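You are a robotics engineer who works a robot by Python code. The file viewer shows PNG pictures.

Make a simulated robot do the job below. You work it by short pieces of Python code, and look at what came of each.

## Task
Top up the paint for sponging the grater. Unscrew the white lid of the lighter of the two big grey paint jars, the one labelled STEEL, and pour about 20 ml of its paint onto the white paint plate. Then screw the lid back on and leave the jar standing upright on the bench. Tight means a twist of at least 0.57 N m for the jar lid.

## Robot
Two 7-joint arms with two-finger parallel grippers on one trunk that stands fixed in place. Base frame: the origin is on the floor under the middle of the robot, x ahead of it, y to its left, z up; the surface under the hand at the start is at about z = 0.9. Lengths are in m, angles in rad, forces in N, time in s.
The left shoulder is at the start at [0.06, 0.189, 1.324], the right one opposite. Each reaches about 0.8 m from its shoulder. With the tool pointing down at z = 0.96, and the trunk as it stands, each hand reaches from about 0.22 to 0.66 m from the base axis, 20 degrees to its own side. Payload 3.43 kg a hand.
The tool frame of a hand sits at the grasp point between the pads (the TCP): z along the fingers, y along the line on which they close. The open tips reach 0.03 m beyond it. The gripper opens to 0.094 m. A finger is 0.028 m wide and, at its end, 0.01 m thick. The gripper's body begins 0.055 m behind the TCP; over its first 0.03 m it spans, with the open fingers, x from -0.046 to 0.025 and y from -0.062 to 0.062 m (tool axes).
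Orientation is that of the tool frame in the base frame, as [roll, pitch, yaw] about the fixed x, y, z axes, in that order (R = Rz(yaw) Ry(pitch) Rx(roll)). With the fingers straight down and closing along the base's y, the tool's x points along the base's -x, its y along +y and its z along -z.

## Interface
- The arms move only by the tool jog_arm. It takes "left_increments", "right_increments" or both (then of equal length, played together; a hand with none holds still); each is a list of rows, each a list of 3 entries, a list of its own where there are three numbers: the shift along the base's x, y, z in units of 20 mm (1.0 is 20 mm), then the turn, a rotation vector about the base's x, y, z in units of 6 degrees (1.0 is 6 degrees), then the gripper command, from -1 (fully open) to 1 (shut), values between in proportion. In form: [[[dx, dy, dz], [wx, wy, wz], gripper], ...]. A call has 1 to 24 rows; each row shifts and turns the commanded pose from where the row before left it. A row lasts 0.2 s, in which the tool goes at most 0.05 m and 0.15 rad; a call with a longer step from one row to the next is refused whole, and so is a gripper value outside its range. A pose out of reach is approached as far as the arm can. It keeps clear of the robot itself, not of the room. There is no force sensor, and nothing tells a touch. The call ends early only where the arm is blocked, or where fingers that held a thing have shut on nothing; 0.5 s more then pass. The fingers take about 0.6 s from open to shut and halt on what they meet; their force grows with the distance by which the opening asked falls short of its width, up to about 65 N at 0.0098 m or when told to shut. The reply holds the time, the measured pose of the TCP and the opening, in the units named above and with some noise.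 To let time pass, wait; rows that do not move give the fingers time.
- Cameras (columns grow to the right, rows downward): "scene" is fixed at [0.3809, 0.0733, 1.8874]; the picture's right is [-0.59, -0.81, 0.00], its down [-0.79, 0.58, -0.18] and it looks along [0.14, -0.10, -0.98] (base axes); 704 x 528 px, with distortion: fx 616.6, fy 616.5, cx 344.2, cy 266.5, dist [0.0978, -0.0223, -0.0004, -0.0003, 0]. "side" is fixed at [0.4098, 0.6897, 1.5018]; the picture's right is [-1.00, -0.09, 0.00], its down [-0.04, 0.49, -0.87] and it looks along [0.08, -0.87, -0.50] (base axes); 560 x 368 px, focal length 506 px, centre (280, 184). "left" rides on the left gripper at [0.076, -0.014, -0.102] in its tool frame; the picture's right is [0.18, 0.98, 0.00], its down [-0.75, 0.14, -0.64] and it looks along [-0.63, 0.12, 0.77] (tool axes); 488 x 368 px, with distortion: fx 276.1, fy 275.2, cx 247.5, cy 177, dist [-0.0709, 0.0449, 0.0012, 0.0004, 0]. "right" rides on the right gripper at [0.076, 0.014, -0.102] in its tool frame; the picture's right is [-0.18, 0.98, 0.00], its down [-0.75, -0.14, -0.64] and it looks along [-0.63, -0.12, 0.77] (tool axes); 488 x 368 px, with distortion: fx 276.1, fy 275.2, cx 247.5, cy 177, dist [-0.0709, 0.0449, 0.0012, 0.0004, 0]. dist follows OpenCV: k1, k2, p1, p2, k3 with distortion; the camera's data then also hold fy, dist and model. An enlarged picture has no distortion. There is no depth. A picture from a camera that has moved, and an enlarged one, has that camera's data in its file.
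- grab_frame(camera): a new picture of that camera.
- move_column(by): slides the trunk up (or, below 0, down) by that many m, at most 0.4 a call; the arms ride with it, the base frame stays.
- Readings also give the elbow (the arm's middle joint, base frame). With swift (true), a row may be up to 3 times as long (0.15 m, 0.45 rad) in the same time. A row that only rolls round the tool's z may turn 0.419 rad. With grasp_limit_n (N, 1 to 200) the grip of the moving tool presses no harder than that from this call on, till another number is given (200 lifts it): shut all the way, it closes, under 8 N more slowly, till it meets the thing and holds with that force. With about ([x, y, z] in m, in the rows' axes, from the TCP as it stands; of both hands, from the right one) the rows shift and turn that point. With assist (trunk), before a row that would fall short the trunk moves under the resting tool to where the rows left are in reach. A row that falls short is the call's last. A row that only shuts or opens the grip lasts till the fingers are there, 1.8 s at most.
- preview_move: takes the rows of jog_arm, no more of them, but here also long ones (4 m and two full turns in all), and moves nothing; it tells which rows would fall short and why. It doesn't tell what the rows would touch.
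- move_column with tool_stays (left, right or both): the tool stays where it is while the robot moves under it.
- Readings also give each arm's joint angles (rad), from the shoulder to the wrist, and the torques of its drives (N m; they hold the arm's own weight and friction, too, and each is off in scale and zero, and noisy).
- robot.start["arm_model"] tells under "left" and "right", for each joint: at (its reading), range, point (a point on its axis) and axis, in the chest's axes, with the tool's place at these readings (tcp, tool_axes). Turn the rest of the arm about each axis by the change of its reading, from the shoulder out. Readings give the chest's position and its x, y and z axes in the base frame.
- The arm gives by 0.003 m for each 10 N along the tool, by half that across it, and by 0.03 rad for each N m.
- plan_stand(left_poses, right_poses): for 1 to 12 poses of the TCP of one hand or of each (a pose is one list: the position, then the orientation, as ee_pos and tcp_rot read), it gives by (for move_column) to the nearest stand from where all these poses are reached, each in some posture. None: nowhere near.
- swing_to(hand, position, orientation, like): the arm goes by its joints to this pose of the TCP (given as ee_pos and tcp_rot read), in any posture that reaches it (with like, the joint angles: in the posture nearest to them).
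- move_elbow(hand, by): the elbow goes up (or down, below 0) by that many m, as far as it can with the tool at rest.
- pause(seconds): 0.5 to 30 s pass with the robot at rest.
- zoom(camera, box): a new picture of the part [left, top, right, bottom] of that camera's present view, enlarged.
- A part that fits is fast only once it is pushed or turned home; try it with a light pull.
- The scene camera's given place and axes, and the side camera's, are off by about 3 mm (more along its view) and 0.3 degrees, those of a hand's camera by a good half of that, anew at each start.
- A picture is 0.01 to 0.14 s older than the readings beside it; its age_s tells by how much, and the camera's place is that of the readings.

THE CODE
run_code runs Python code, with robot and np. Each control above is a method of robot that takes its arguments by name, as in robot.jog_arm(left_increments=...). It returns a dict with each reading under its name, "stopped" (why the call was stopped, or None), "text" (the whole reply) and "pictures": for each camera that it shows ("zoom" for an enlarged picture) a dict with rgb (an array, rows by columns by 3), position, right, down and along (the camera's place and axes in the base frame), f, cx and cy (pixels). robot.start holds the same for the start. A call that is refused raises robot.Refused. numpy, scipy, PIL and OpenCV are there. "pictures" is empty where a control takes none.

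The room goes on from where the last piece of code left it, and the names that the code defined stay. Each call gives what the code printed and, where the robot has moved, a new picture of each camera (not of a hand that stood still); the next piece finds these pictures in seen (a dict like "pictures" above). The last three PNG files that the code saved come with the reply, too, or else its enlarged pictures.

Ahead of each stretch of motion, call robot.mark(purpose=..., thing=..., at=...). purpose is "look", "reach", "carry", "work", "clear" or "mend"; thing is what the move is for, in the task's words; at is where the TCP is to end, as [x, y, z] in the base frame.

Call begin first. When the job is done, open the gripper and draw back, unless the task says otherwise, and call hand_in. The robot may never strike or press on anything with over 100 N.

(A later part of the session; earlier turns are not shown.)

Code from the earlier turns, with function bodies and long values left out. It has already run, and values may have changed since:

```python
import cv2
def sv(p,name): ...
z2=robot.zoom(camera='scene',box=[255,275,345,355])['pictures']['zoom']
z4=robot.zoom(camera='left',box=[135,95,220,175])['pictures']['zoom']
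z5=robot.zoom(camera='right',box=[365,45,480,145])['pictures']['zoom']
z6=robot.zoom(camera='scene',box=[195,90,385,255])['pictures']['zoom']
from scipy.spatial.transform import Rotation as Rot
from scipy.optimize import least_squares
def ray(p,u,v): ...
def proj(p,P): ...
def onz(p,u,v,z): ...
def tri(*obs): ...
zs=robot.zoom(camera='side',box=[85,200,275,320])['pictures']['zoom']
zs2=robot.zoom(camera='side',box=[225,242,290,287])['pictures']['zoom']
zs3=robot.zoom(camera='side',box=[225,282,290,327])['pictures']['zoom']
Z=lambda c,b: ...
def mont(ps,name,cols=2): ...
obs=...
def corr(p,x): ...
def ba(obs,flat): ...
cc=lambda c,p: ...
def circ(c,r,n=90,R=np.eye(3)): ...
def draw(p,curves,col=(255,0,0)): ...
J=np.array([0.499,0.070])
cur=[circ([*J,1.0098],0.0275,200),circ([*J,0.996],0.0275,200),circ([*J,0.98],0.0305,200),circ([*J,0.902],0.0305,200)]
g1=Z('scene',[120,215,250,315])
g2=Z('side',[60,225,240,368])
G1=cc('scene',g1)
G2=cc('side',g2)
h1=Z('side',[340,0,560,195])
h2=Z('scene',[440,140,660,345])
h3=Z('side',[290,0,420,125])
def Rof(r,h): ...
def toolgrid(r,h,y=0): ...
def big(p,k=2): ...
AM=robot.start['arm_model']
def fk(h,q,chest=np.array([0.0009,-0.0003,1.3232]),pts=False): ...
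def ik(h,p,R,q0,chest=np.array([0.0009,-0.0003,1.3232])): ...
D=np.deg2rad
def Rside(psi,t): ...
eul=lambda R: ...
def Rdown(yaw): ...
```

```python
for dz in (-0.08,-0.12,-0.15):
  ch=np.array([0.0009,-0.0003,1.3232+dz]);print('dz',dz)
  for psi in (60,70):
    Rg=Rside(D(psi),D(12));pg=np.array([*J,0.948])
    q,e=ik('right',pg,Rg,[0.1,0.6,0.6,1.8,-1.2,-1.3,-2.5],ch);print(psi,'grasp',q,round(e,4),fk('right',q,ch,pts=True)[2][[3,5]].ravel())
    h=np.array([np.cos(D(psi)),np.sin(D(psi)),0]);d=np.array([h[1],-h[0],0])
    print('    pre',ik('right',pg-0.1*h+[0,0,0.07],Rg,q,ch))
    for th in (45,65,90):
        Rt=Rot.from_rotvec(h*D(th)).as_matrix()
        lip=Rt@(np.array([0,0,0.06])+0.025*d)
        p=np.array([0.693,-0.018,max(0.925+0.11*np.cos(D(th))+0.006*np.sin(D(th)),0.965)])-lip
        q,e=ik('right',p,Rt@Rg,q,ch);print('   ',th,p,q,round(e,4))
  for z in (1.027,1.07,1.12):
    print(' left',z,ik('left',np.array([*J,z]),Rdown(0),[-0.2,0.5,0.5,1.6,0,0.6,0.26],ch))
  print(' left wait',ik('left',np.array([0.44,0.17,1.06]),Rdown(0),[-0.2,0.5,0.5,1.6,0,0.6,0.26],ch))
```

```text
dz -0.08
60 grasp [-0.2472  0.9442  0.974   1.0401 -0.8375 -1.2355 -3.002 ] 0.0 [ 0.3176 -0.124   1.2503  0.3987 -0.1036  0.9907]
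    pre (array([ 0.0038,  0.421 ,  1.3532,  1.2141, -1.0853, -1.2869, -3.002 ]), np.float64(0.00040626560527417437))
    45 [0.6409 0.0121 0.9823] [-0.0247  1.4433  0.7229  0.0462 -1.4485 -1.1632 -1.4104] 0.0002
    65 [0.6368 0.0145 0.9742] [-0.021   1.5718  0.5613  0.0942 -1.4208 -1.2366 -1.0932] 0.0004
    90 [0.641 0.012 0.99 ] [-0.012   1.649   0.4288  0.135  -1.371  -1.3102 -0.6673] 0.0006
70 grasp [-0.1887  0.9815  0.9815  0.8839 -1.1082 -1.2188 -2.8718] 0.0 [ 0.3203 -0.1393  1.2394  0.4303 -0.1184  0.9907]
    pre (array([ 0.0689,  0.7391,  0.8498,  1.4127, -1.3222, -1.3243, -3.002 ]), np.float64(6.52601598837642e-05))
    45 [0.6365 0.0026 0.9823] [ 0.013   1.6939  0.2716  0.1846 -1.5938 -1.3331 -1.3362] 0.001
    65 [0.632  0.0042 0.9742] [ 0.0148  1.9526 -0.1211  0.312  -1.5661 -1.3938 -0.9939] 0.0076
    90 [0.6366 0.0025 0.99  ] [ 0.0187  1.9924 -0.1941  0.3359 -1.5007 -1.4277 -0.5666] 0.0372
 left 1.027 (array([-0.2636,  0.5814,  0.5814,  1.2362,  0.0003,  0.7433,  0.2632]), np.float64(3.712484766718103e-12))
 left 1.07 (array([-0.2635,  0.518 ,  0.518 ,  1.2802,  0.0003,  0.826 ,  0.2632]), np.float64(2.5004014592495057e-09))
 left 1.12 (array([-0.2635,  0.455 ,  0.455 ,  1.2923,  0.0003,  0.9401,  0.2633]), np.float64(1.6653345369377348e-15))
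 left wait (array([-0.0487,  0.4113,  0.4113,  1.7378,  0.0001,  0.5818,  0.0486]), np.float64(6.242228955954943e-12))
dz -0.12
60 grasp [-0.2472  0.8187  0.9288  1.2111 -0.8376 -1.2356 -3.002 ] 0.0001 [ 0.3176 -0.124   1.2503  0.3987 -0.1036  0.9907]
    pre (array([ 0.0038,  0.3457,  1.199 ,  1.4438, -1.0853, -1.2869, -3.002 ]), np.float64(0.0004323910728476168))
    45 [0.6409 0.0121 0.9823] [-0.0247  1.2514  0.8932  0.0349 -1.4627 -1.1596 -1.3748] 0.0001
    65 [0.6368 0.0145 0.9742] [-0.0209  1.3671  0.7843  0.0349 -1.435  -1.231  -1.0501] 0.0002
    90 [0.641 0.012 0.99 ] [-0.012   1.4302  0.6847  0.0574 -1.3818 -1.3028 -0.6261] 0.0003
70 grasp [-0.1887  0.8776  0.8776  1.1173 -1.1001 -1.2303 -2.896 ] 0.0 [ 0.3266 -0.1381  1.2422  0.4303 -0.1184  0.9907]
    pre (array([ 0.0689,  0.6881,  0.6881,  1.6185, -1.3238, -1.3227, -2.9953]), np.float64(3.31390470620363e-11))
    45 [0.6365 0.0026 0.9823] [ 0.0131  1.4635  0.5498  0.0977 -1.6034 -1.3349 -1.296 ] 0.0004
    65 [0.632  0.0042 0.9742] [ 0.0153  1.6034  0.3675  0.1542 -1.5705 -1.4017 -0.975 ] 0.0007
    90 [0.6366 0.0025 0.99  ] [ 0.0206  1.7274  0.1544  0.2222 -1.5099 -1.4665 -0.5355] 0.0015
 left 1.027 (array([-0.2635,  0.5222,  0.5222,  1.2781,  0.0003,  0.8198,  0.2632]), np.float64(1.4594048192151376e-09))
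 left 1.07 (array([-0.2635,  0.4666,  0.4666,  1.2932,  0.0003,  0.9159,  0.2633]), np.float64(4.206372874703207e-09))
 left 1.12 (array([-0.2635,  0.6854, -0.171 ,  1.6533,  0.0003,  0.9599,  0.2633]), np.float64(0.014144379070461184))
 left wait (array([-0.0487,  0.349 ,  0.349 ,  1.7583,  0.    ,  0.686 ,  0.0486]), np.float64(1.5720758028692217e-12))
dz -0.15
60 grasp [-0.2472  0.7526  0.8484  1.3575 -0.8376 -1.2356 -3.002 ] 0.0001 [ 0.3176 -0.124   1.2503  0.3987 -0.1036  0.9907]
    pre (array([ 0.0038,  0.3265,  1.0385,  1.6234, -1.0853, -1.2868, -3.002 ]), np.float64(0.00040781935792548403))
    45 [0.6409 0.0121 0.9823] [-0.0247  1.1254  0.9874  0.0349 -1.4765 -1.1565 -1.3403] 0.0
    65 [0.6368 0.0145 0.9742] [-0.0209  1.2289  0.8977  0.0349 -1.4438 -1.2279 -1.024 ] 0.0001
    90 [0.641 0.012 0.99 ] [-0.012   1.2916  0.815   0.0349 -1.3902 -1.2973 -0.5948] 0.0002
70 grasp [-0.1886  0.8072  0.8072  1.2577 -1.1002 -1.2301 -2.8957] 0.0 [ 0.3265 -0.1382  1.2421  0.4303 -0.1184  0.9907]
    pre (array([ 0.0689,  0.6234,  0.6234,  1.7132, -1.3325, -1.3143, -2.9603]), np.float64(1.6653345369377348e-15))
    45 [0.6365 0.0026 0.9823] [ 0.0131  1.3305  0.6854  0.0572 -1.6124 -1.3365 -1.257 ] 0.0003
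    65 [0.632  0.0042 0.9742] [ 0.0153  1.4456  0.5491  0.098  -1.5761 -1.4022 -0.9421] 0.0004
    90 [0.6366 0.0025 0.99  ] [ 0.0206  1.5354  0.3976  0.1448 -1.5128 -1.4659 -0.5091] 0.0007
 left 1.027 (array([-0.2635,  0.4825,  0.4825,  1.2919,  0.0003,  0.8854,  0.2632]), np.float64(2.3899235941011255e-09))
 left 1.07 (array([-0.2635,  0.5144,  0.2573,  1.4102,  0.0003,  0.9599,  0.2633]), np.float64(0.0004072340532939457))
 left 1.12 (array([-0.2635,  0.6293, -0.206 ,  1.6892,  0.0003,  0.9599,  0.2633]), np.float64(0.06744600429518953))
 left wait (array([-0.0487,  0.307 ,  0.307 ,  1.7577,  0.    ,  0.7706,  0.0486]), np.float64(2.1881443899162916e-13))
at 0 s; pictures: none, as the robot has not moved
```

```python
ch=np.array([0.0009,-0.0003,1.3232-0.07])
PSI=D(75);TL=D(10);Rg=Rside(PSI,TL);pg=np.array([*J,0.949]);hg=np.array([np.cos(PSI),np.sin(PSI),0])
qg,e=ik('right',pg,Rg,[0.1,0.6,0.6,1.8,-1.2,-1.3,-2.5],ch);print(qg,e)
ppre=pg-0.105*hg+[0,0,0.06]
qpre,e=ik('right',ppre,Rg,qg,ch);print(ppre,qpre,e)
q0=np.array(robot.start['right_joint angles'])
for s_ in np.linspace(0,1,11):
    p,R=fk('right',q0+(qpre-q0)*s_,ch);print(round(s_,1),p,'cam',p+R@[0.1,0.014,-0.117])
def axes(psi): return np.array([np.cos(psi),np.sin(psi),0])
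for psi in (30,40):
  for th in (0,20,45,65,90):
    d=axes(D(psi-70));ax=np.cross([0,0,1],d)
    Rt=Rot.from_rotvec(ax*D(th)).as_matrix();lip=Rt@(np.array([0,0,0.06])+0.025*d)
    p=np.array([0.693,-0.018,max(0.925+0.11*np.cos(D(th))+0.006*np.sin(D(th)),0.965)])-lip
    print(psi,th,p,*ik('right',p,Rt@Rside(D(psi),TL),qg,ch))
```

```text
[-0.1644  1.054   1.054   0.6417 -1.2382 -1.249  -2.7654] 4.39648317751562e-13
[ 0.4718 -0.0314  1.009 ] [ 0.1032  0.8537  0.8537  1.228  -1.4515 -1.3673 -2.9327] 9.20208353960561e-11
0.0 [ 0.3847 -0.1493  1.1427] cam [ 0.2846 -0.1354  1.2596]
0.1 [ 0.436 -0.165  1.121] cam [ 0.3203 -0.1865  1.2212]
0.2 [ 0.4828 -0.1717  1.1024] cam [ 0.371  -0.2313  1.1909]
0.3 [ 0.5227 -0.1689  1.0854] cam [ 0.4313 -0.2607  1.1697]
0.4 [ 0.553  -0.1571  1.0693] cam [ 0.4918 -0.269   1.1565]
0.5 [ 0.5715 -0.1378  1.0538] cam [ 0.5419 -0.2556  1.1493]
0.6 [ 0.5768 -0.1136  1.0391] cam [ 0.5721 -0.2256  1.1455]
0.7 [ 0.5683 -0.0876  1.0261] cam [ 0.5769 -0.1882  1.1432]
0.8 [ 0.5465 -0.0632  1.016 ] cam [ 0.5561 -0.1543  1.1405]
0.9 [ 0.5135 -0.0436  1.01  ] cam [ 0.5144 -0.1331  1.136 ]
1.0 [ 0.4718 -0.0314  1.009 ] cam [ 0.46   -0.1296  1.1278]
30 0 [ 0.6738 -0.0019  0.975 ] [-0.1941  1.1445  1.1445  0.1228 -0.5036 -0.7208 -2.8082] 1.5656254070961495e-10
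30 20 [0.6593 0.0103 0.9826] [-0.1988  0.999   0.999   0.5395 -0.585  -0.7502 -2.467 ] 7.16227077646181e-11
30 45 [0.647  0.0206 0.9823] [-0.1765  0.9695  0.9695  0.572  -0.877  -0.7164 -1.8401] 7.083222897108499e-13
30 65 [0.6433 0.0237 0.9742] [-0.1406  1.0426  1.0426  0.3044 -1.2119 -0.7376 -1.2093] 2.330913240200516e-10
30 90 [0.647  0.0206 0.99  ] [-0.0842  1.1861  0.9957  0.0349 -1.5078 -0.8951 -0.4974] 4.4018089235943726e-05
40 0 [ 0.6713 -0.0055  0.975 ] [-0.1175  1.2213  1.0916  0.0349 -0.8728 -0.7823 -2.5529] 1.8061695418397914e-05
40 20 [0.6549 0.004  0.9826] [-0.121   1.0433  1.0433  0.3613 -0.963  -0.7935 -2.2215] 2.2013640910145682e-14
40 45 [0.6409 0.0121 0.9823] [-0.1044  1.0225  1.0225  0.3602 -1.2462 -0.8017 -1.5965] 1.0128564653655303e-11
40 65 [0.6368 0.0145 0.9742] [-0.0779  1.1706  1.0387  0.0349 -1.5417 -0.8816 -0.9669] 2.8928429912647198e-05
40 90 [0.641 0.012 0.99 ] [-0.0369  1.3394  0.7772  0.0349 -1.6762 -1.0777 -0.4244] 0.00018167350632740894
at 0 s; pictures: none, as the robot has not moved
```

```python
robot.mark(purpose='reach',thing='STEEL paint jar',at=pg.tolist())
r=robot.move_column(by=-0.07);print(r['stopped'],r['chest position'])
r=robot.swing_to(hand='right',position=ppre.tolist(),orientation=eul(Rg),like=qpre.tolist());print(r['text'])
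f=robot.grab_frame(camera='right')['pictures']['right']
sv(draw(big(cc('right',f)),cur),'a.png')
```

```text
None [0.0002, 0.0002, 1.2531]
t: 5.2
left_ee_pos: [0.3152, 0.1532, 1.1879]
left_tcp_rot: [-3.141, -0.002, -3.141]
left_gripper_width: 0.0938
left_joint angles: [-0.138, 0.072, -0.054, 2.389, 0.0, 0.737, 0.136]
left_joint torques: [-0.39, -5.98, -5.27, -3.98, -0.04, 0.06, -0.04]
left_elbow: [0.1081, 0.1804, 1.5724]
right_ee_pos: [0.4721, -0.0318, 1.0093]
right_tcp_rot: [-3.131, -1.397, 1.297]
right_gripper_width: 0.094
right_joint angles: [0.105, 0.84, 0.867, 1.227, -1.454, -1.368, -2.932]
right_joint torques: [0.28, -12.59, -5.93, -2.52, 0.4, -1.11, -0.11]
right_elbow: [0.3269, -0.2186, 1.3019]
trunk travel left (down, up): [-0.826, 0.164]
chest position: [0.0036, 0.0005, 1.2523]
chest axes: [[1.0, 0.0, -0.0014], [0.0, 1.0, 0.0001], [0.0014, -0.0001, 1.0]]
at 5 s; pictures: scene, right, left, side, a.png
```

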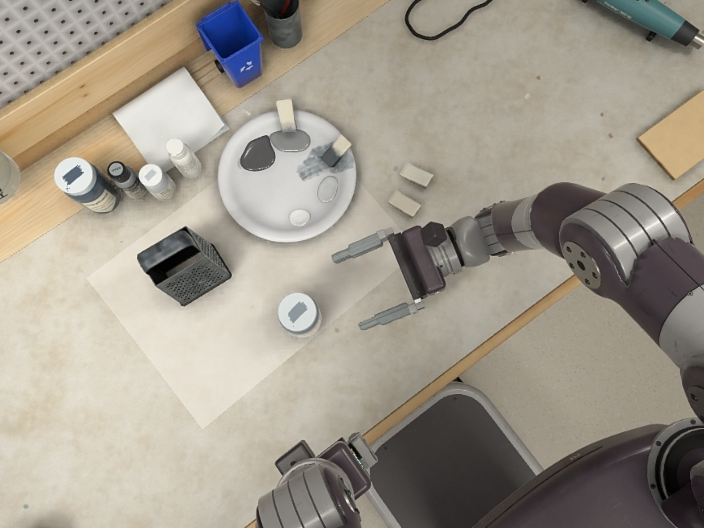

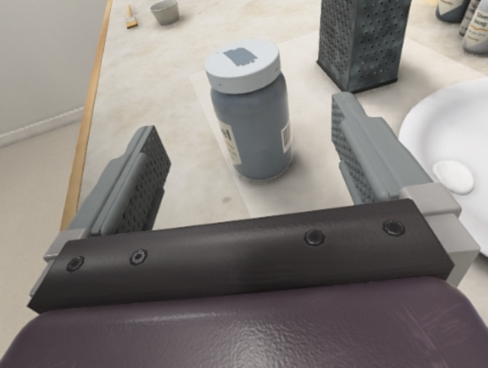

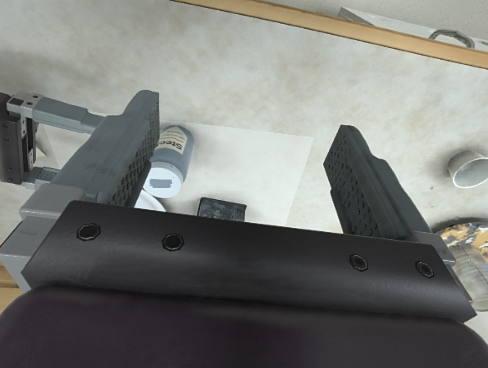

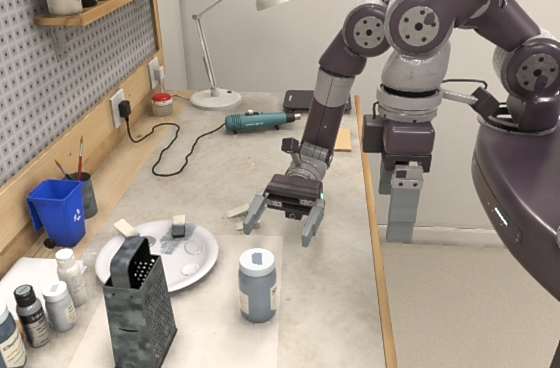

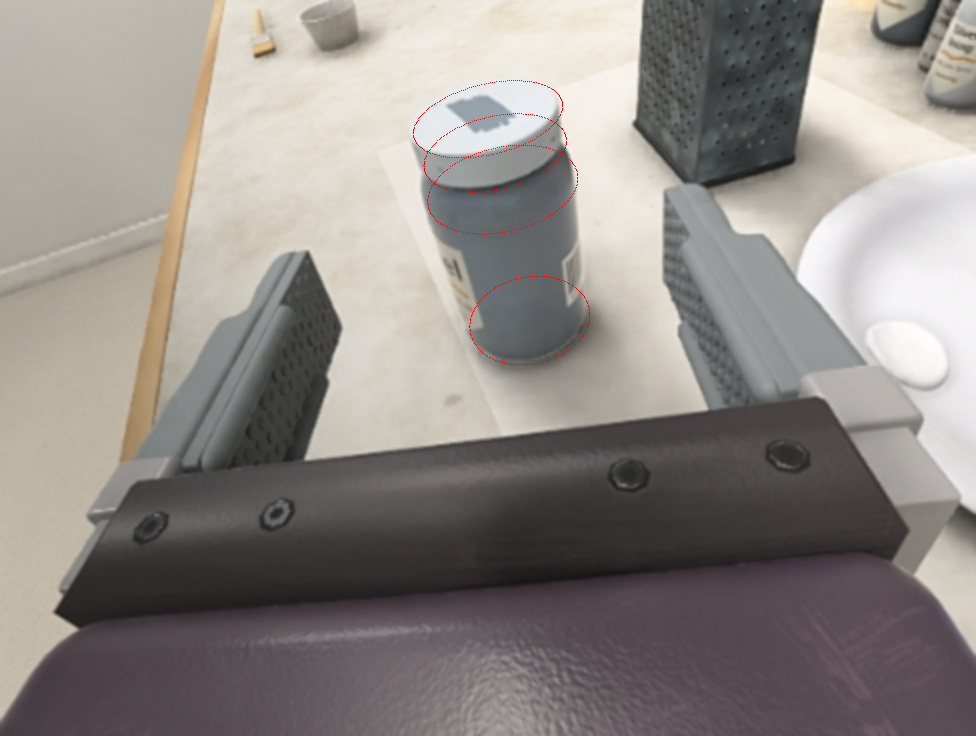

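```python
gw=lambda w: float(np.clip(1-2*w/0.094,-1,1))
cmd={'right':[ppre.copy(),Rg.copy(),-1.0],'left':[np.array(r['left_ee_pos']),Rof(r,'left'),-1.0]}
def rows(h,path):
    p,R,_=cmd[h];out=[]
    for p2,R2,g in path:
        out.append([((np.array(p2)-p)/0.02).tolist(),(Rot.from_matrix(R2@R.T).as_rotvec()/D(6)).tolist(),float(g)]);p,R=np.array(p2),R2
    return out
def kw(left,right):
    k={}
    if left is not None:k['left_increments']=rows('left',left)
    if right is not None:k['right_increments']=rows('right',right)
    return k
def go(left=None,right=None,**o):
    global r
    r=robot.jog_arm(**kw(left,right),**o)
    for h,pa in (('left',left),('right',right)):
        if pa is not None:
            cmd[h]=[np.array(pa[-1][0]),pa[-1][1],pa[-1][2]]
            if r['stopped']: cmd[h][0]=np.array(r[h+'_ee_pos']);cmd[h][1]=Rof(r,h)
    if r['stopped']: print('STOPPED',r['stopped'])
    return r
def prev(left=None,right=None): return robot.preview_move(**kw(left,right))['text']
def trap(n,a=0.25):
    t=(np.arange(n)+.5)/n;v=np.minimum(1,np.minimum(t,1-t)/a);return np.cumsum(v)/v.sum()
def bez(P,s):
    P=[np.array(p,float) for p in P]
    while len(P)>1:P=[a+(b-a)*s for a,b in zip(P[:-1],P[1:])]
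    return P[0]
def rep(h):
    print(h,'t',r['t'],'pos',r[h+'_ee_pos'],'err mm',(np.array(r[h+'_ee_pos'])-cmd[h][0])*1000,'rot err',Rot.from_matrix(Rof(r,h)@cmd[h][1].T).as_rotvec(),'w',r[h+'_gripper_width'],'\n   q',r[h+'_joint angles'],'tau',r[h+'_joint torques'])
J=np.array([0.4985,0.0703]);pg=np.array([*J,0.949])
n=24;Y0=D(-170)
pl0=cmd['left'][0].copy();pl1=np.array([*J,1.065])
L=[(bez([pl0,[*J,1.16],pl1],s),Rdown(Y0*s),gw(0.094-0.018*s)) for s in trap(n,0.15)]
sr=np.r_[trap(14,0.35),np.ones(10)]
Rr=[(bez([ppre,pg-0.06*hg+[0,0,0.003],pg],s),Rg,-1) for s in sr]
t=prev(L,Rr);print(t)
```

```text
every row is in reach
at 5 s; pictures: scene, side
```

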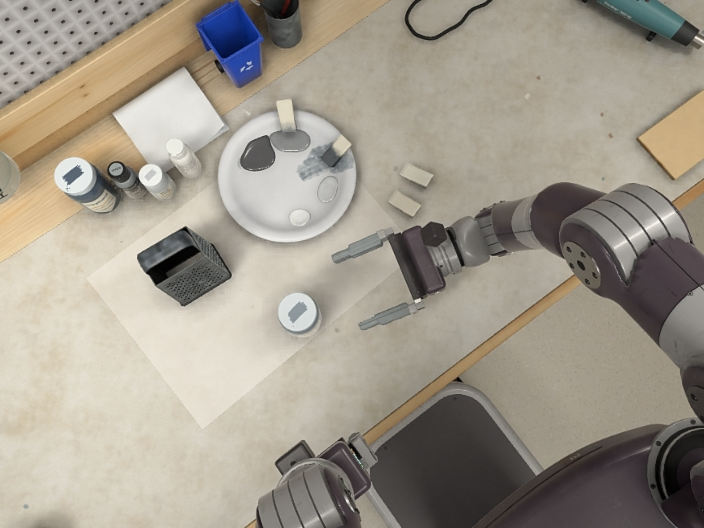

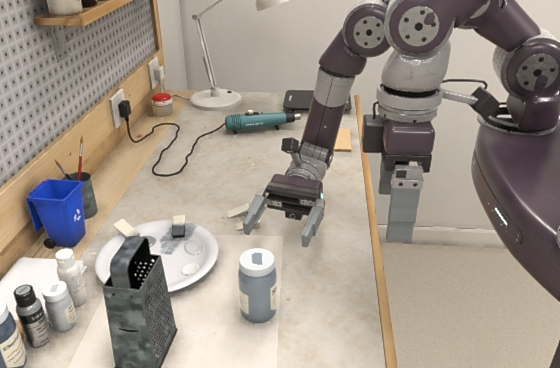

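```python
robot.mark(purpose='reach',thing='STEEL paint jar and its white lid',at=pg.tolist())
go(L,Rr);rep('left');rep('right');print(r['chest position'])
def jarcur(J): return [circ([*J,1.0098],0.0275,200),circ([*J,0.996],0.0275,200),circ([*J,0.98],0.0305,200),circ([*J,0.902],0.0305,200)]
fr=robot.grab_frame(camera='right')['pictures']['right'];fl=robot.grab_frame(camera='left')['pictures']['left']
sv(draw(big(cc('right',fr)),jarcur(J)),'a.png');sv(draw(big(cc('left',fl)),jarcur(J)),'b.png')
sv(Z('side',[150,160,400,335]),'c.png')
```

```text
left t 10.9 pos [0.4982, 0.0697, 1.0644] err mm [-0.3 -0.6 -0.6] rot err [-0.0016  0.0058  0.0005] w 0.0761 
   q [-0.264, 0.775, 0.016, 1.642, 0.005, 0.71, -2.707] tau [-0.54, -14.27, -8.67, -3.84, -0.05, 0.07, -0.01]
right t 10.9 pos [0.4988, 0.0707, 0.9494] err mm [0.3 0.4 0.4] rot err [0.0025 0.0025 0.0033] w 0.094 
   q [-0.166, 1.129, 0.773, 0.963, -1.203, -1.29, -2.88] tau [0.29, -13.55, -6.33, -3.69, 0.45, -1.14, -0.1]
[0.002, 0.0001, 1.2533]
at 11 s; pictures: scene, right, left, side, a.png, b.png, c.png
```

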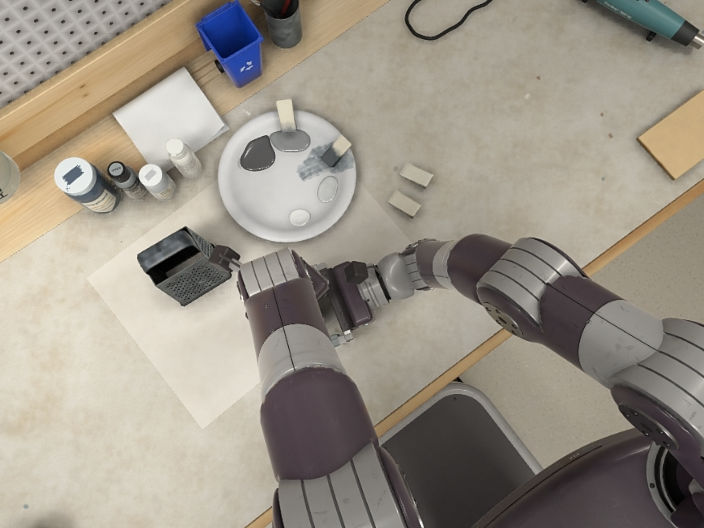

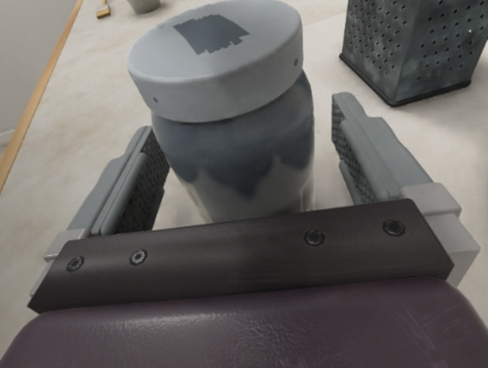

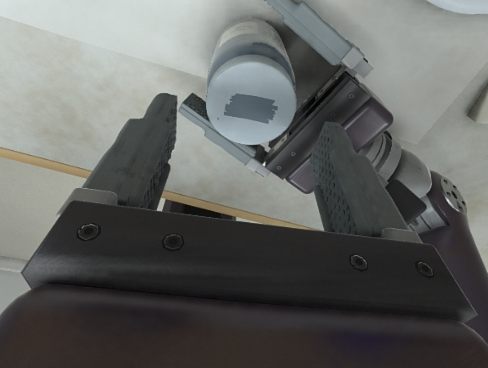

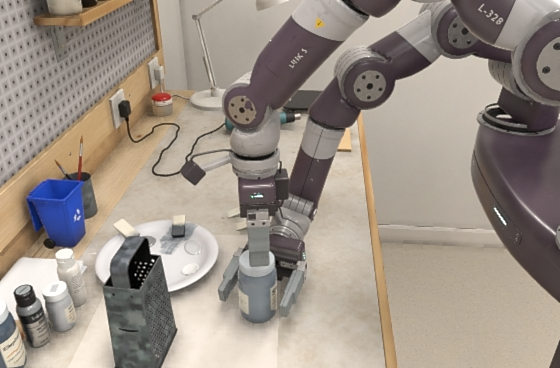

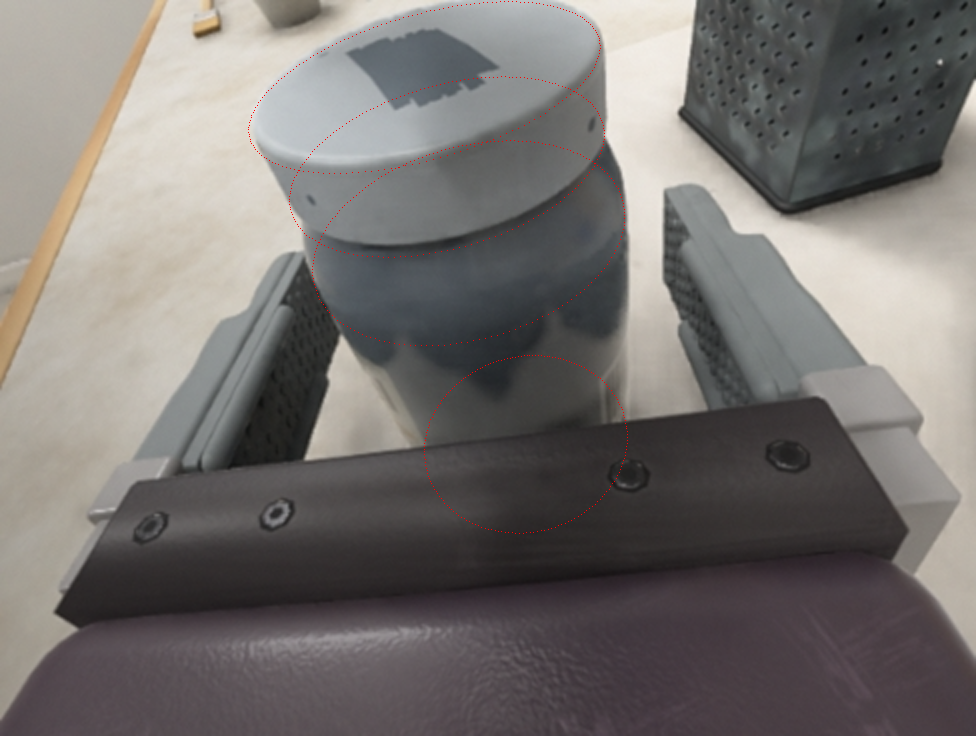

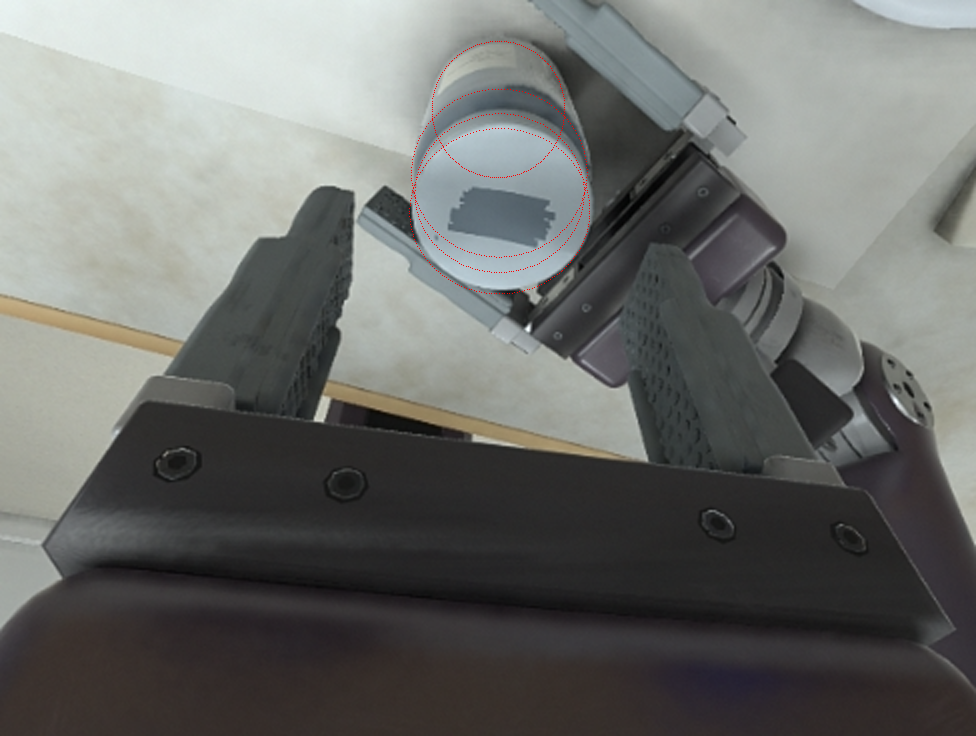

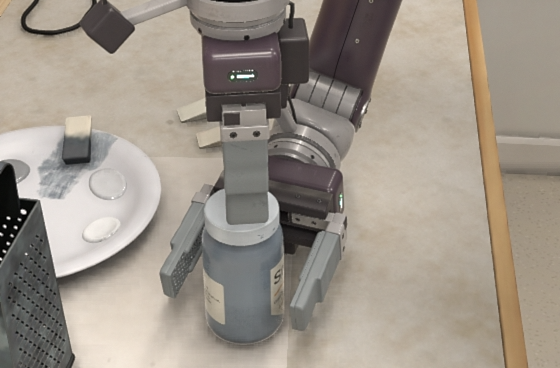

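```python
u1=Z('left',[185,45,320,150]);u2=Z('right',[115,0,325,158]);u3=Z('left',[120,75,370,200])
sv(big(u1),'a.png');sv(big(u2),'b.png')
Rl=Rof(r,'left');pl=np.array(r['left_ee_pos']);w=r['left_gripper_width']
tips=[pl+np.array([[x,sy*w/2,0.03] for x in np.linspace(-.014,.014,30)]+[[0.014,sy*w/2,z] for z in np.linspace(0,.03,30)]+[[0.014,sy*(w/2+y),0.03] for y in np.linspace(0,.01,10)])@Rl.T for sy in (-1,1)]
sv(draw(big(cc('left',u3)),tips),'c.png')
```

```text
at 11 s; pictures: a.png, b.png, c.png
```

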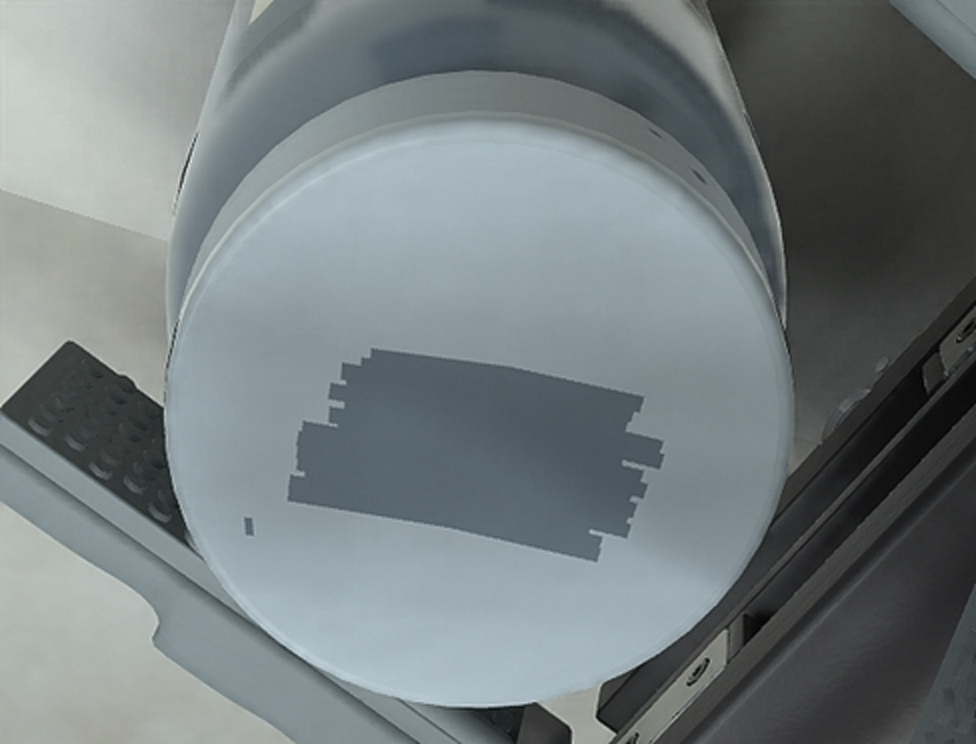

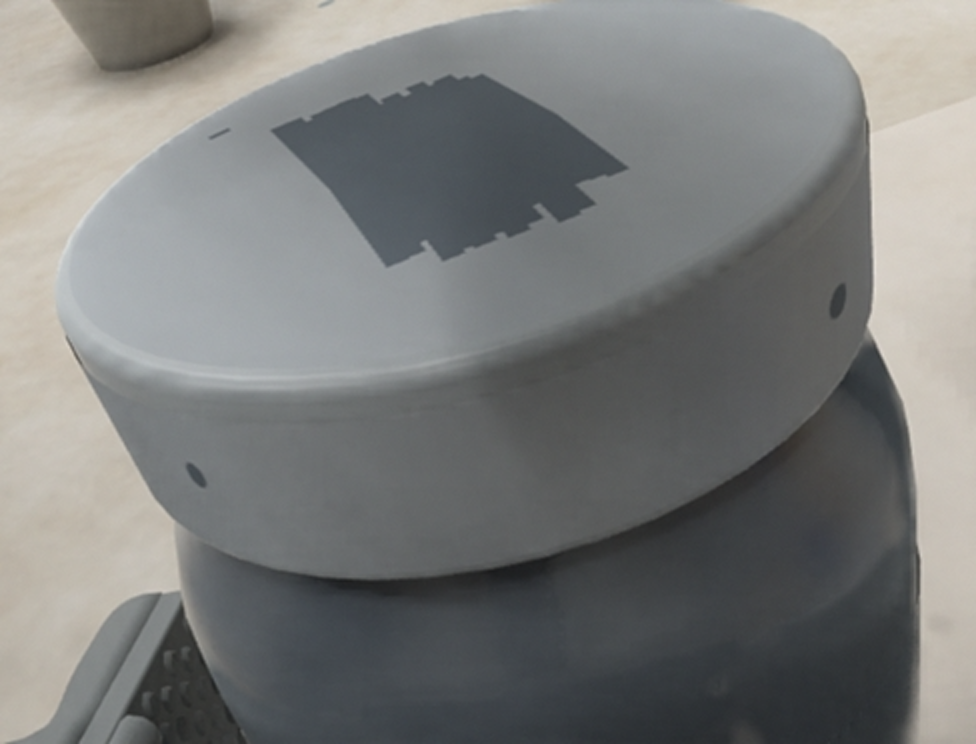

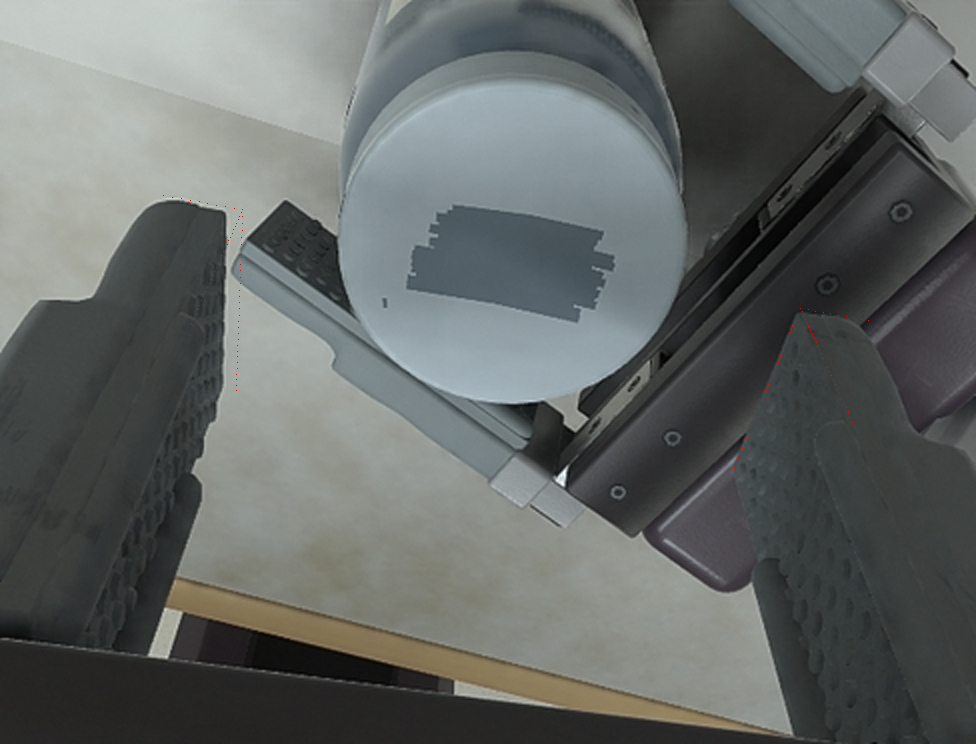

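```python
U1=big(u1);U2=big(u2)
obs[2]+= [('left',U1,249,526),('right',U2,219,133)]
obs+=[[('left',U1,288,501),('right',U2,270,129),('scene',z2,306,317),('side',zs2,320,185)],
      [('left',U1,598,562),('right',U2,386,267),('scene',z2,401,223),('side',zs2,317,92)],
      [('left',U1,644,397),('right',U2,629,168),('scene',z2,349,172),('side',zs2,232,96)],
      [('left',U1,372,348),('right',U2,483,73),('scene',z2,273,253),('side',zs2,237,174)]]
C,zb,X,s=ba(obs,[0,1,3,4]);print(C,zb,X,s.cost)
zl=X[[2,5,6,7,8],2].mean();print(zl)
def fitc(P):
    A=np.c_[2*P[:,:2],np.ones(len(P))];s=np.linalg.lstsq(A,(P[:,:2]**2).sum(1),rcond=None)[0];return s[:2],np.sqrt(s[2]+s[0]**2+s[1]**2)
pts=[(165,410),(795,415),(470,707),(480,112),(250,617),(700,630),(190,535),(765,540)]
print(fitc(np.array([onz(cc('left',U1),u,v,zl-0.002) for u,v in pts])))
pts=[(165,510),(250,561),(380,580),(550,555),(700,497),(800,428),(865,335)]
for z in (0.996,0.997,0.998):print(z,fitc(np.array([onz(cc('right',U2),u,v,z) for u,v in pts])))
```

```text
{'scene': array([ 0.0006, -0.0024,  0.0005,  0.0037, -0.    ,  0.0058]), 'side': array([ 0.0003,  0.0005,  0.0006, -0.0004,  0.0005,  0.0005]), 'left': array([-0.0001, -0.    ,  0.0012,  0.0002,  0.0012, -0.0026]), 'right': array([ 0.0012,  0.0009, -0.0015, -0.0001,  0.0001,  0.0008])} 0.8996822136833124 [[ 0.4762 -0.1487  0.8997]
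 [ 0.6107 -0.2037  0.8997]
 [ 0.4854  0.0863  1.0108]
 [ 0.452   0.0358  0.8997]
 [ 0.4536  0.2916  0.8997]
 [ 0.489   0.0837  1.0108]
 [ 0.4932  0.0555  1.0109]
 [ 0.5092  0.0581  1.0108]
 [ 0.505   0.0814  1.0108]] 3.7610473472926165
1.010834773732308
(array([0.4994, 0.0693]), np.float64(0.027927964114745137))
0.996 (array([0.5   , 0.0723]), np.float64(0.028234859491867447))
0.997 (array([0.4998, 0.0703]), np.float64(0.02763240743080619))
0.998 (array([0.4996, 0.0683]), np.float64(0.027029955369759665))
at 11 s; pictures: none, as the robot has not moved
```

```python
plg=np.array([0.499,0.0705,1.0285])
robot.mark(purpose='reach',thing='white lid of the STEEL jar',at=plg.tolist())
p0=cmd['left'][0].copy()
L=[(p0+(plg-p0)*s,Rdown(Y0),gw(0.076)) for s in trap(7,0.4)]
Rr=[(pg,Rg,1)]*7
go(L,Rr,grasp_limit_n=45);rep('left');rep('right')
if not r['stopped']:
    go([(plg,Rdown(Y0),1)],grasp_limit_n=45);rep('left');rep('right')
r_grip=r
sv(Z('side',[200,225,320,304]),'a.png');ref_closed=Z('right',[100,0,340,180]);sv(big(ref_closed),'b.png')
```

```text
left t 13.1 pos [0.4972, 0.0711, 1.0274] err mm [-1.8  0.6 -1.1] rot err [-0.0016  0.0058  0.0005] w 0.0761 
   q [-0.264, 0.84, 0.049, 1.62, 0.007, 0.635, -2.707] tau [-0.34, -14.51, -8.72, -3.9, -0.04, 0.0, -0.03]
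right t 13.1 pos [0.4991, 0.071, 0.9493] err mm [0.6 0.7 0.3] rot err [-0.0029  0.0016  0.0025] w 0.0629 
   q [-0.169, 1.124, 0.775, 0.967, -1.201, -1.285, -2.883] tau [0.64, -14.01, -5.94, -3.11, 0.31, -1.25, -0.13]
left t 14.7 pos [0.4971, 0.0711, 1.0276] err mm [-1.9  0.6 -0.9] rot err [-0.0008  0.008   0.0005] w 0.0534 
   q [-0.264, 0.84, 0.049, 1.618, 0.003, 0.639, -2.705] tau [0.31, -14.73, -8.92, -4.15, -0.35, -0.06, -0.08]
right t 14.7 pos [0.4992, 0.0711, 0.9493] err mm [0.7 0.8 0.3] rot err [-0.0046  0.003  -0.0026] w 0.0629 
   q [-0.169, 1.121, 0.777, 0.97, -1.197, -1.283, -2.882] tau [0.43, -13.12, -5.87, -3.09, 0.17, -1.2, -0.15]
at 15 s; pictures: scene, right, left, side, a.png, b.png
```

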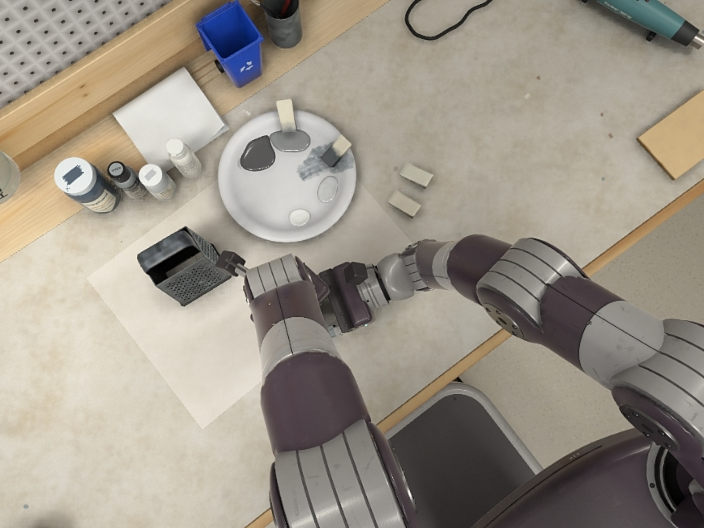

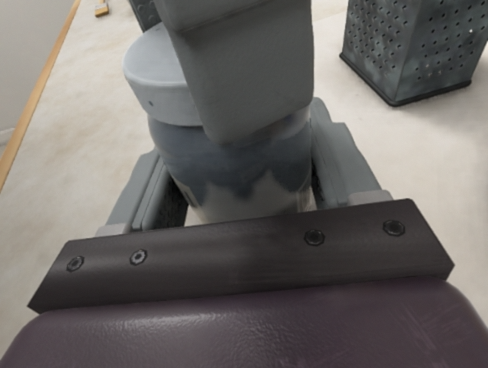

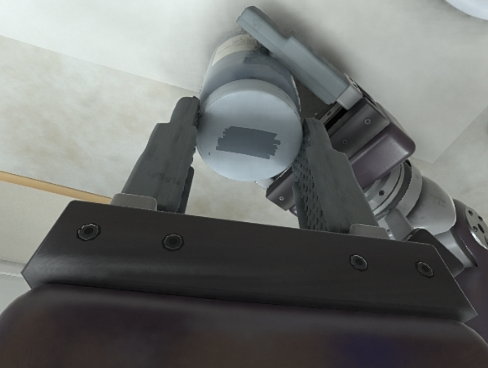

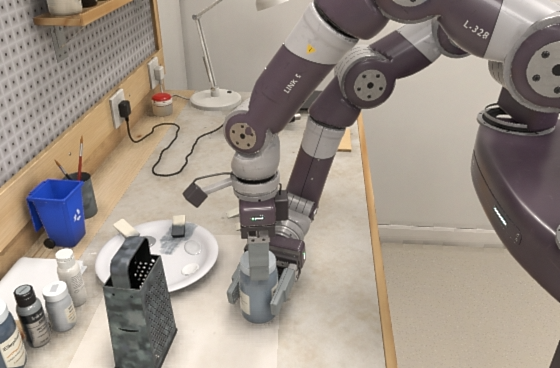

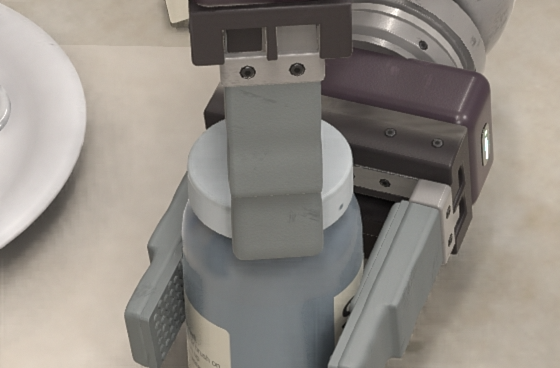

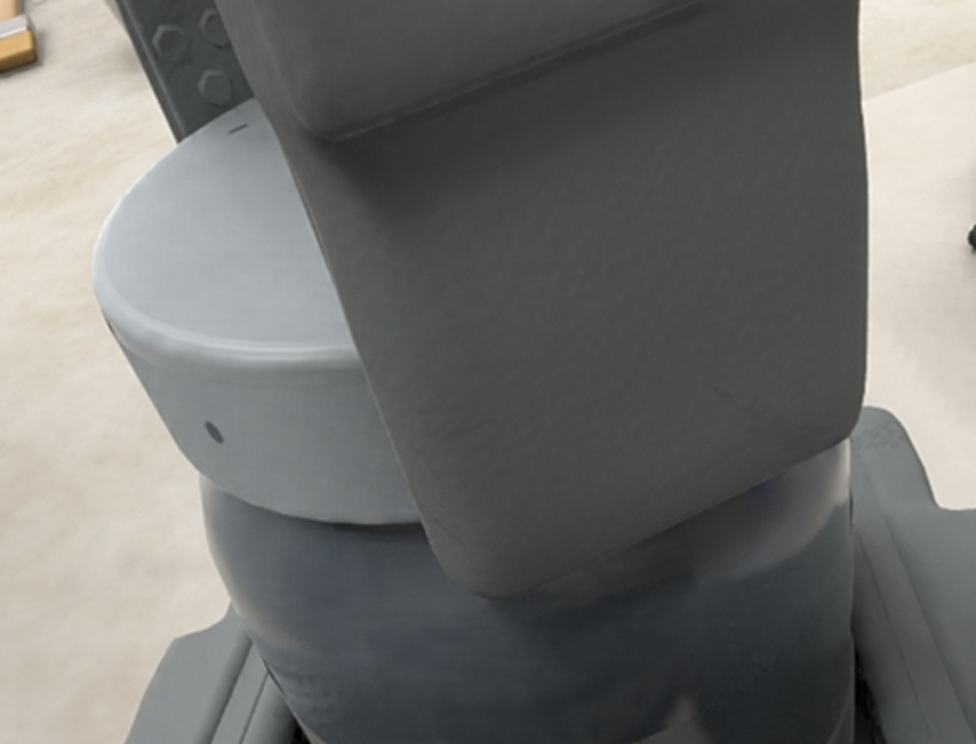

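```python
lid_ref=Z('left',[180,72,325,190]);sv(big(lid_ref),'c.png')
robot.mark(purpose='work',thing='unscrew the white lid',at=[0.4985,0.070,1.031])
off0=np.array([-0.0012,0.0003,0])   # TCP minus lid axis
AX=cmd['left'][0]-off0
PITCH=0.003
def lidpose(a,dz=0): return (AX+Rot.from_euler('z',a).apply(off0)+[0,0,PITCH*a/(2*np.pi)+dz],Rdown(Y0+a),1)
ang=np.cumsum([2,3,4,6,9,12,15,17,17,17,17,15,12,8,4]);print(ang[-1])
L=[lidpose(D(a)) for a in ang];print(prev(L))
go(L);rep('left');rep('right')
sv(Z('side',[200,225,320,304]),'a.png');k1=Z('right',[100,0,340,180]);sv(big(k1),'b.png')
```

```text
158
every row is in reach
left t 18.1 pos [0.501, 0.07, 1.0294] err mm [-0.2002  0.5277 -0.4167] rot err [-0.0009  0.0033  0.0028] w 0.0534 
   q [-0.264, 0.817, 0.099, 1.578, 0.002, 0.651, 0.058] tau [0.09, -13.48, -9.18, -5.02, 0.08, -0.65, 0.04]
right t 18.1 pos [0.4993, 0.071, 0.9495] err mm [0.8 0.7 0.5] rot err [-0.002   0.0084  0.0029] w 0.0629 
   q [-0.168, 1.126, 0.771, 0.967, -1.206, -1.285, -2.871] tau [-0.43, -13.34, -5.68, -2.52, -0.37, -1.11, -0.25]
at 18 s; pictures: scene, left, side, c.png, a.png, b.png
```

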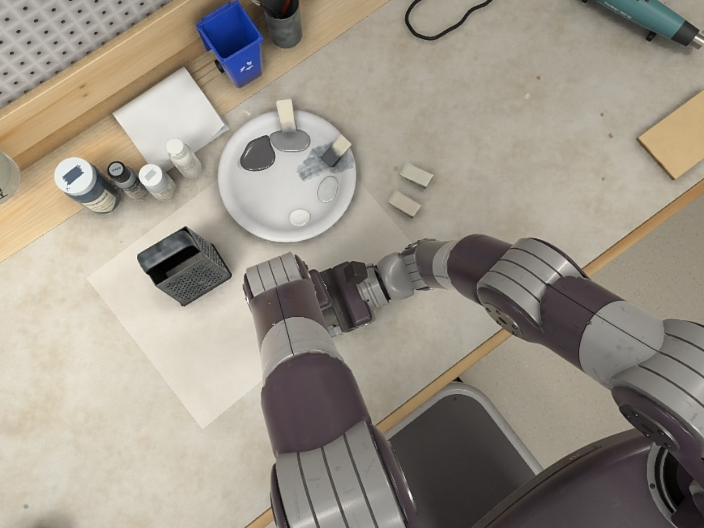

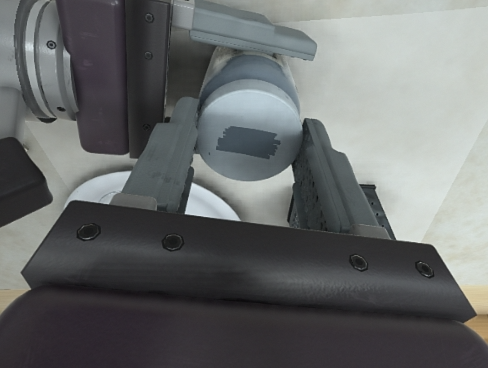

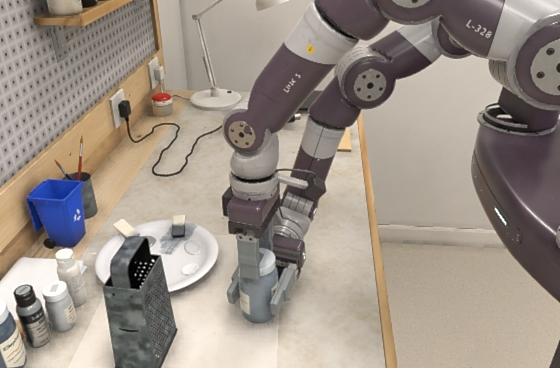

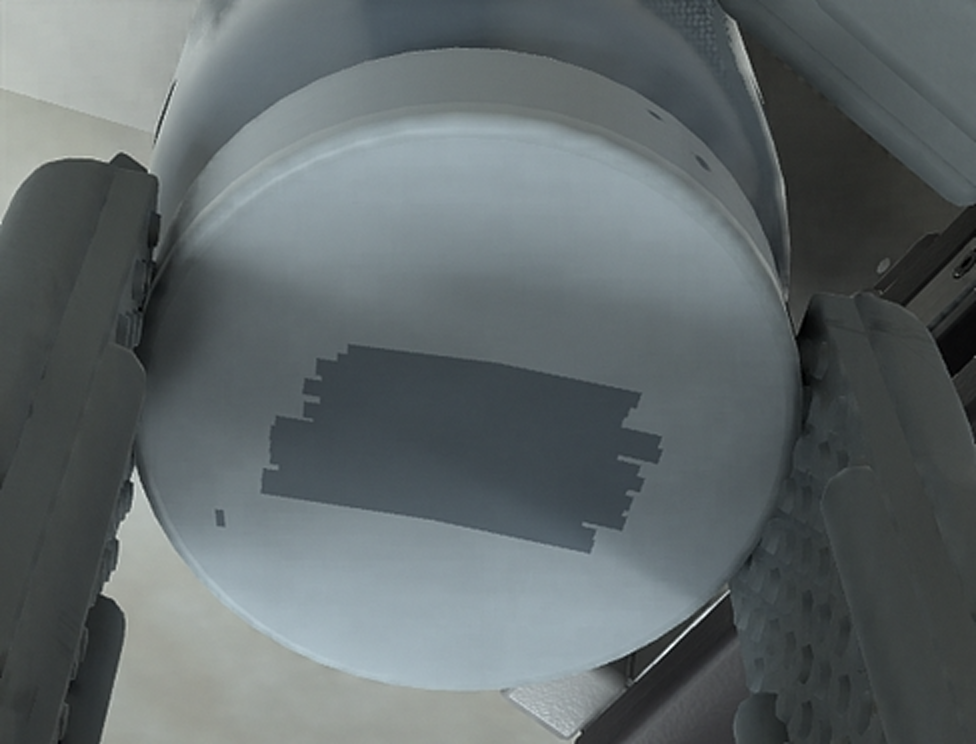

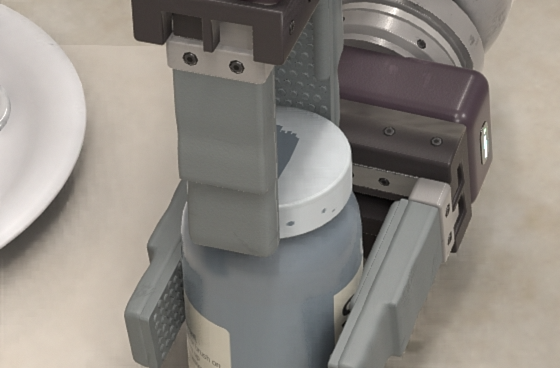

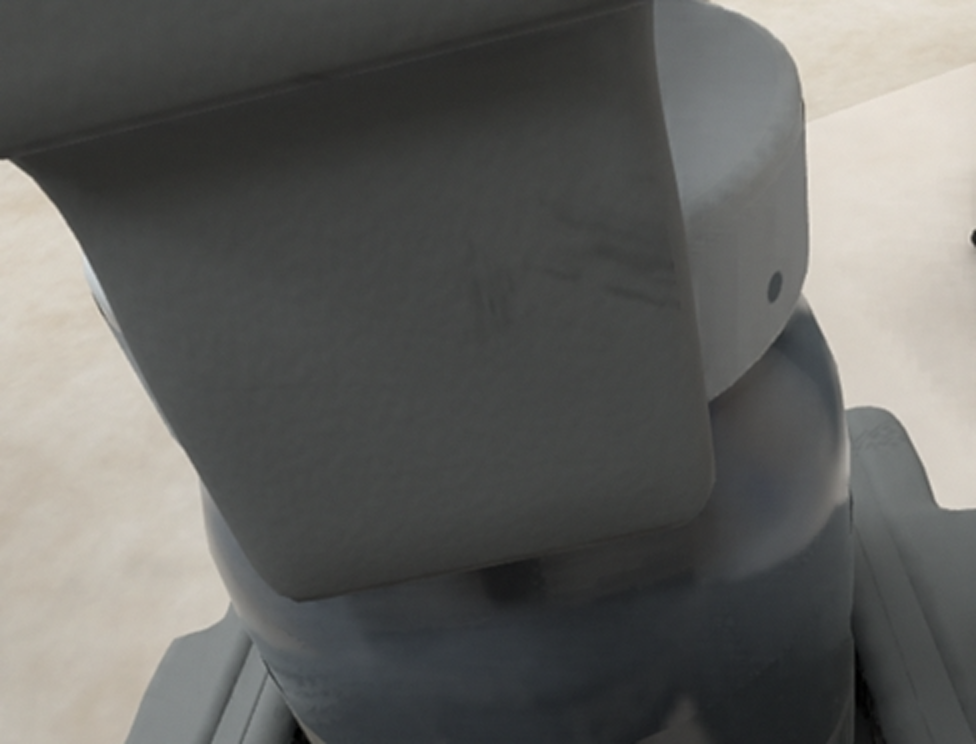

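```python
off0=np.array([-0.0008,0.0003,0]);AX=AX+[-0.0006,0,0]
ang=158+np.cumsum([5,10,15,18,18,18,18,18,17,13,9,4]);print(ang[-1])
L=[lidpose(D(a)) for a in ang]+[lidpose(D(ang[-1]),dz) for dz in (0.001,0.002,0.003)];t=prev(L);print(t)
if 'every row' in t:
    go(L);rep('left');rep('right')
sv(Z('side',[200,225,320,304]),'a.png');k2=Z('right',[100,0,340,180]);sv(big(k2),'b.png');sv(big(Z('left',[180,72,325,190])),'c.png')
```

```text
321
every row is in reach
left t 21.2 pos [0.4971, 0.0708, 1.0331] err mm [-2.0671 -0.1366 -1.075 ] rot err [0.0016 0.0037 0.0021] w 0.0534 
   q [-0.265, 0.777, 0.15, 1.562, -0.002, 0.654, 2.904] tau [-0.4, -14.01, -9.03, -3.93, -0.05, 0.09, -0.07]
right t 21.2 pos [0.4989, 0.071, 0.9494] err mm [0.4 0.7 0.4] rot err [-0.0028  0.0023  0.0015] w 0.0629 
   q [-0.168, 1.122, 0.775, 0.969, -1.201, -1.286, -2.883] tau [0.46, -13.38, -6.27, -3.76, 0.44, -1.14, -0.13]
at 21 s; pictures: scene, left, side, a.png, b.png, c.png
```

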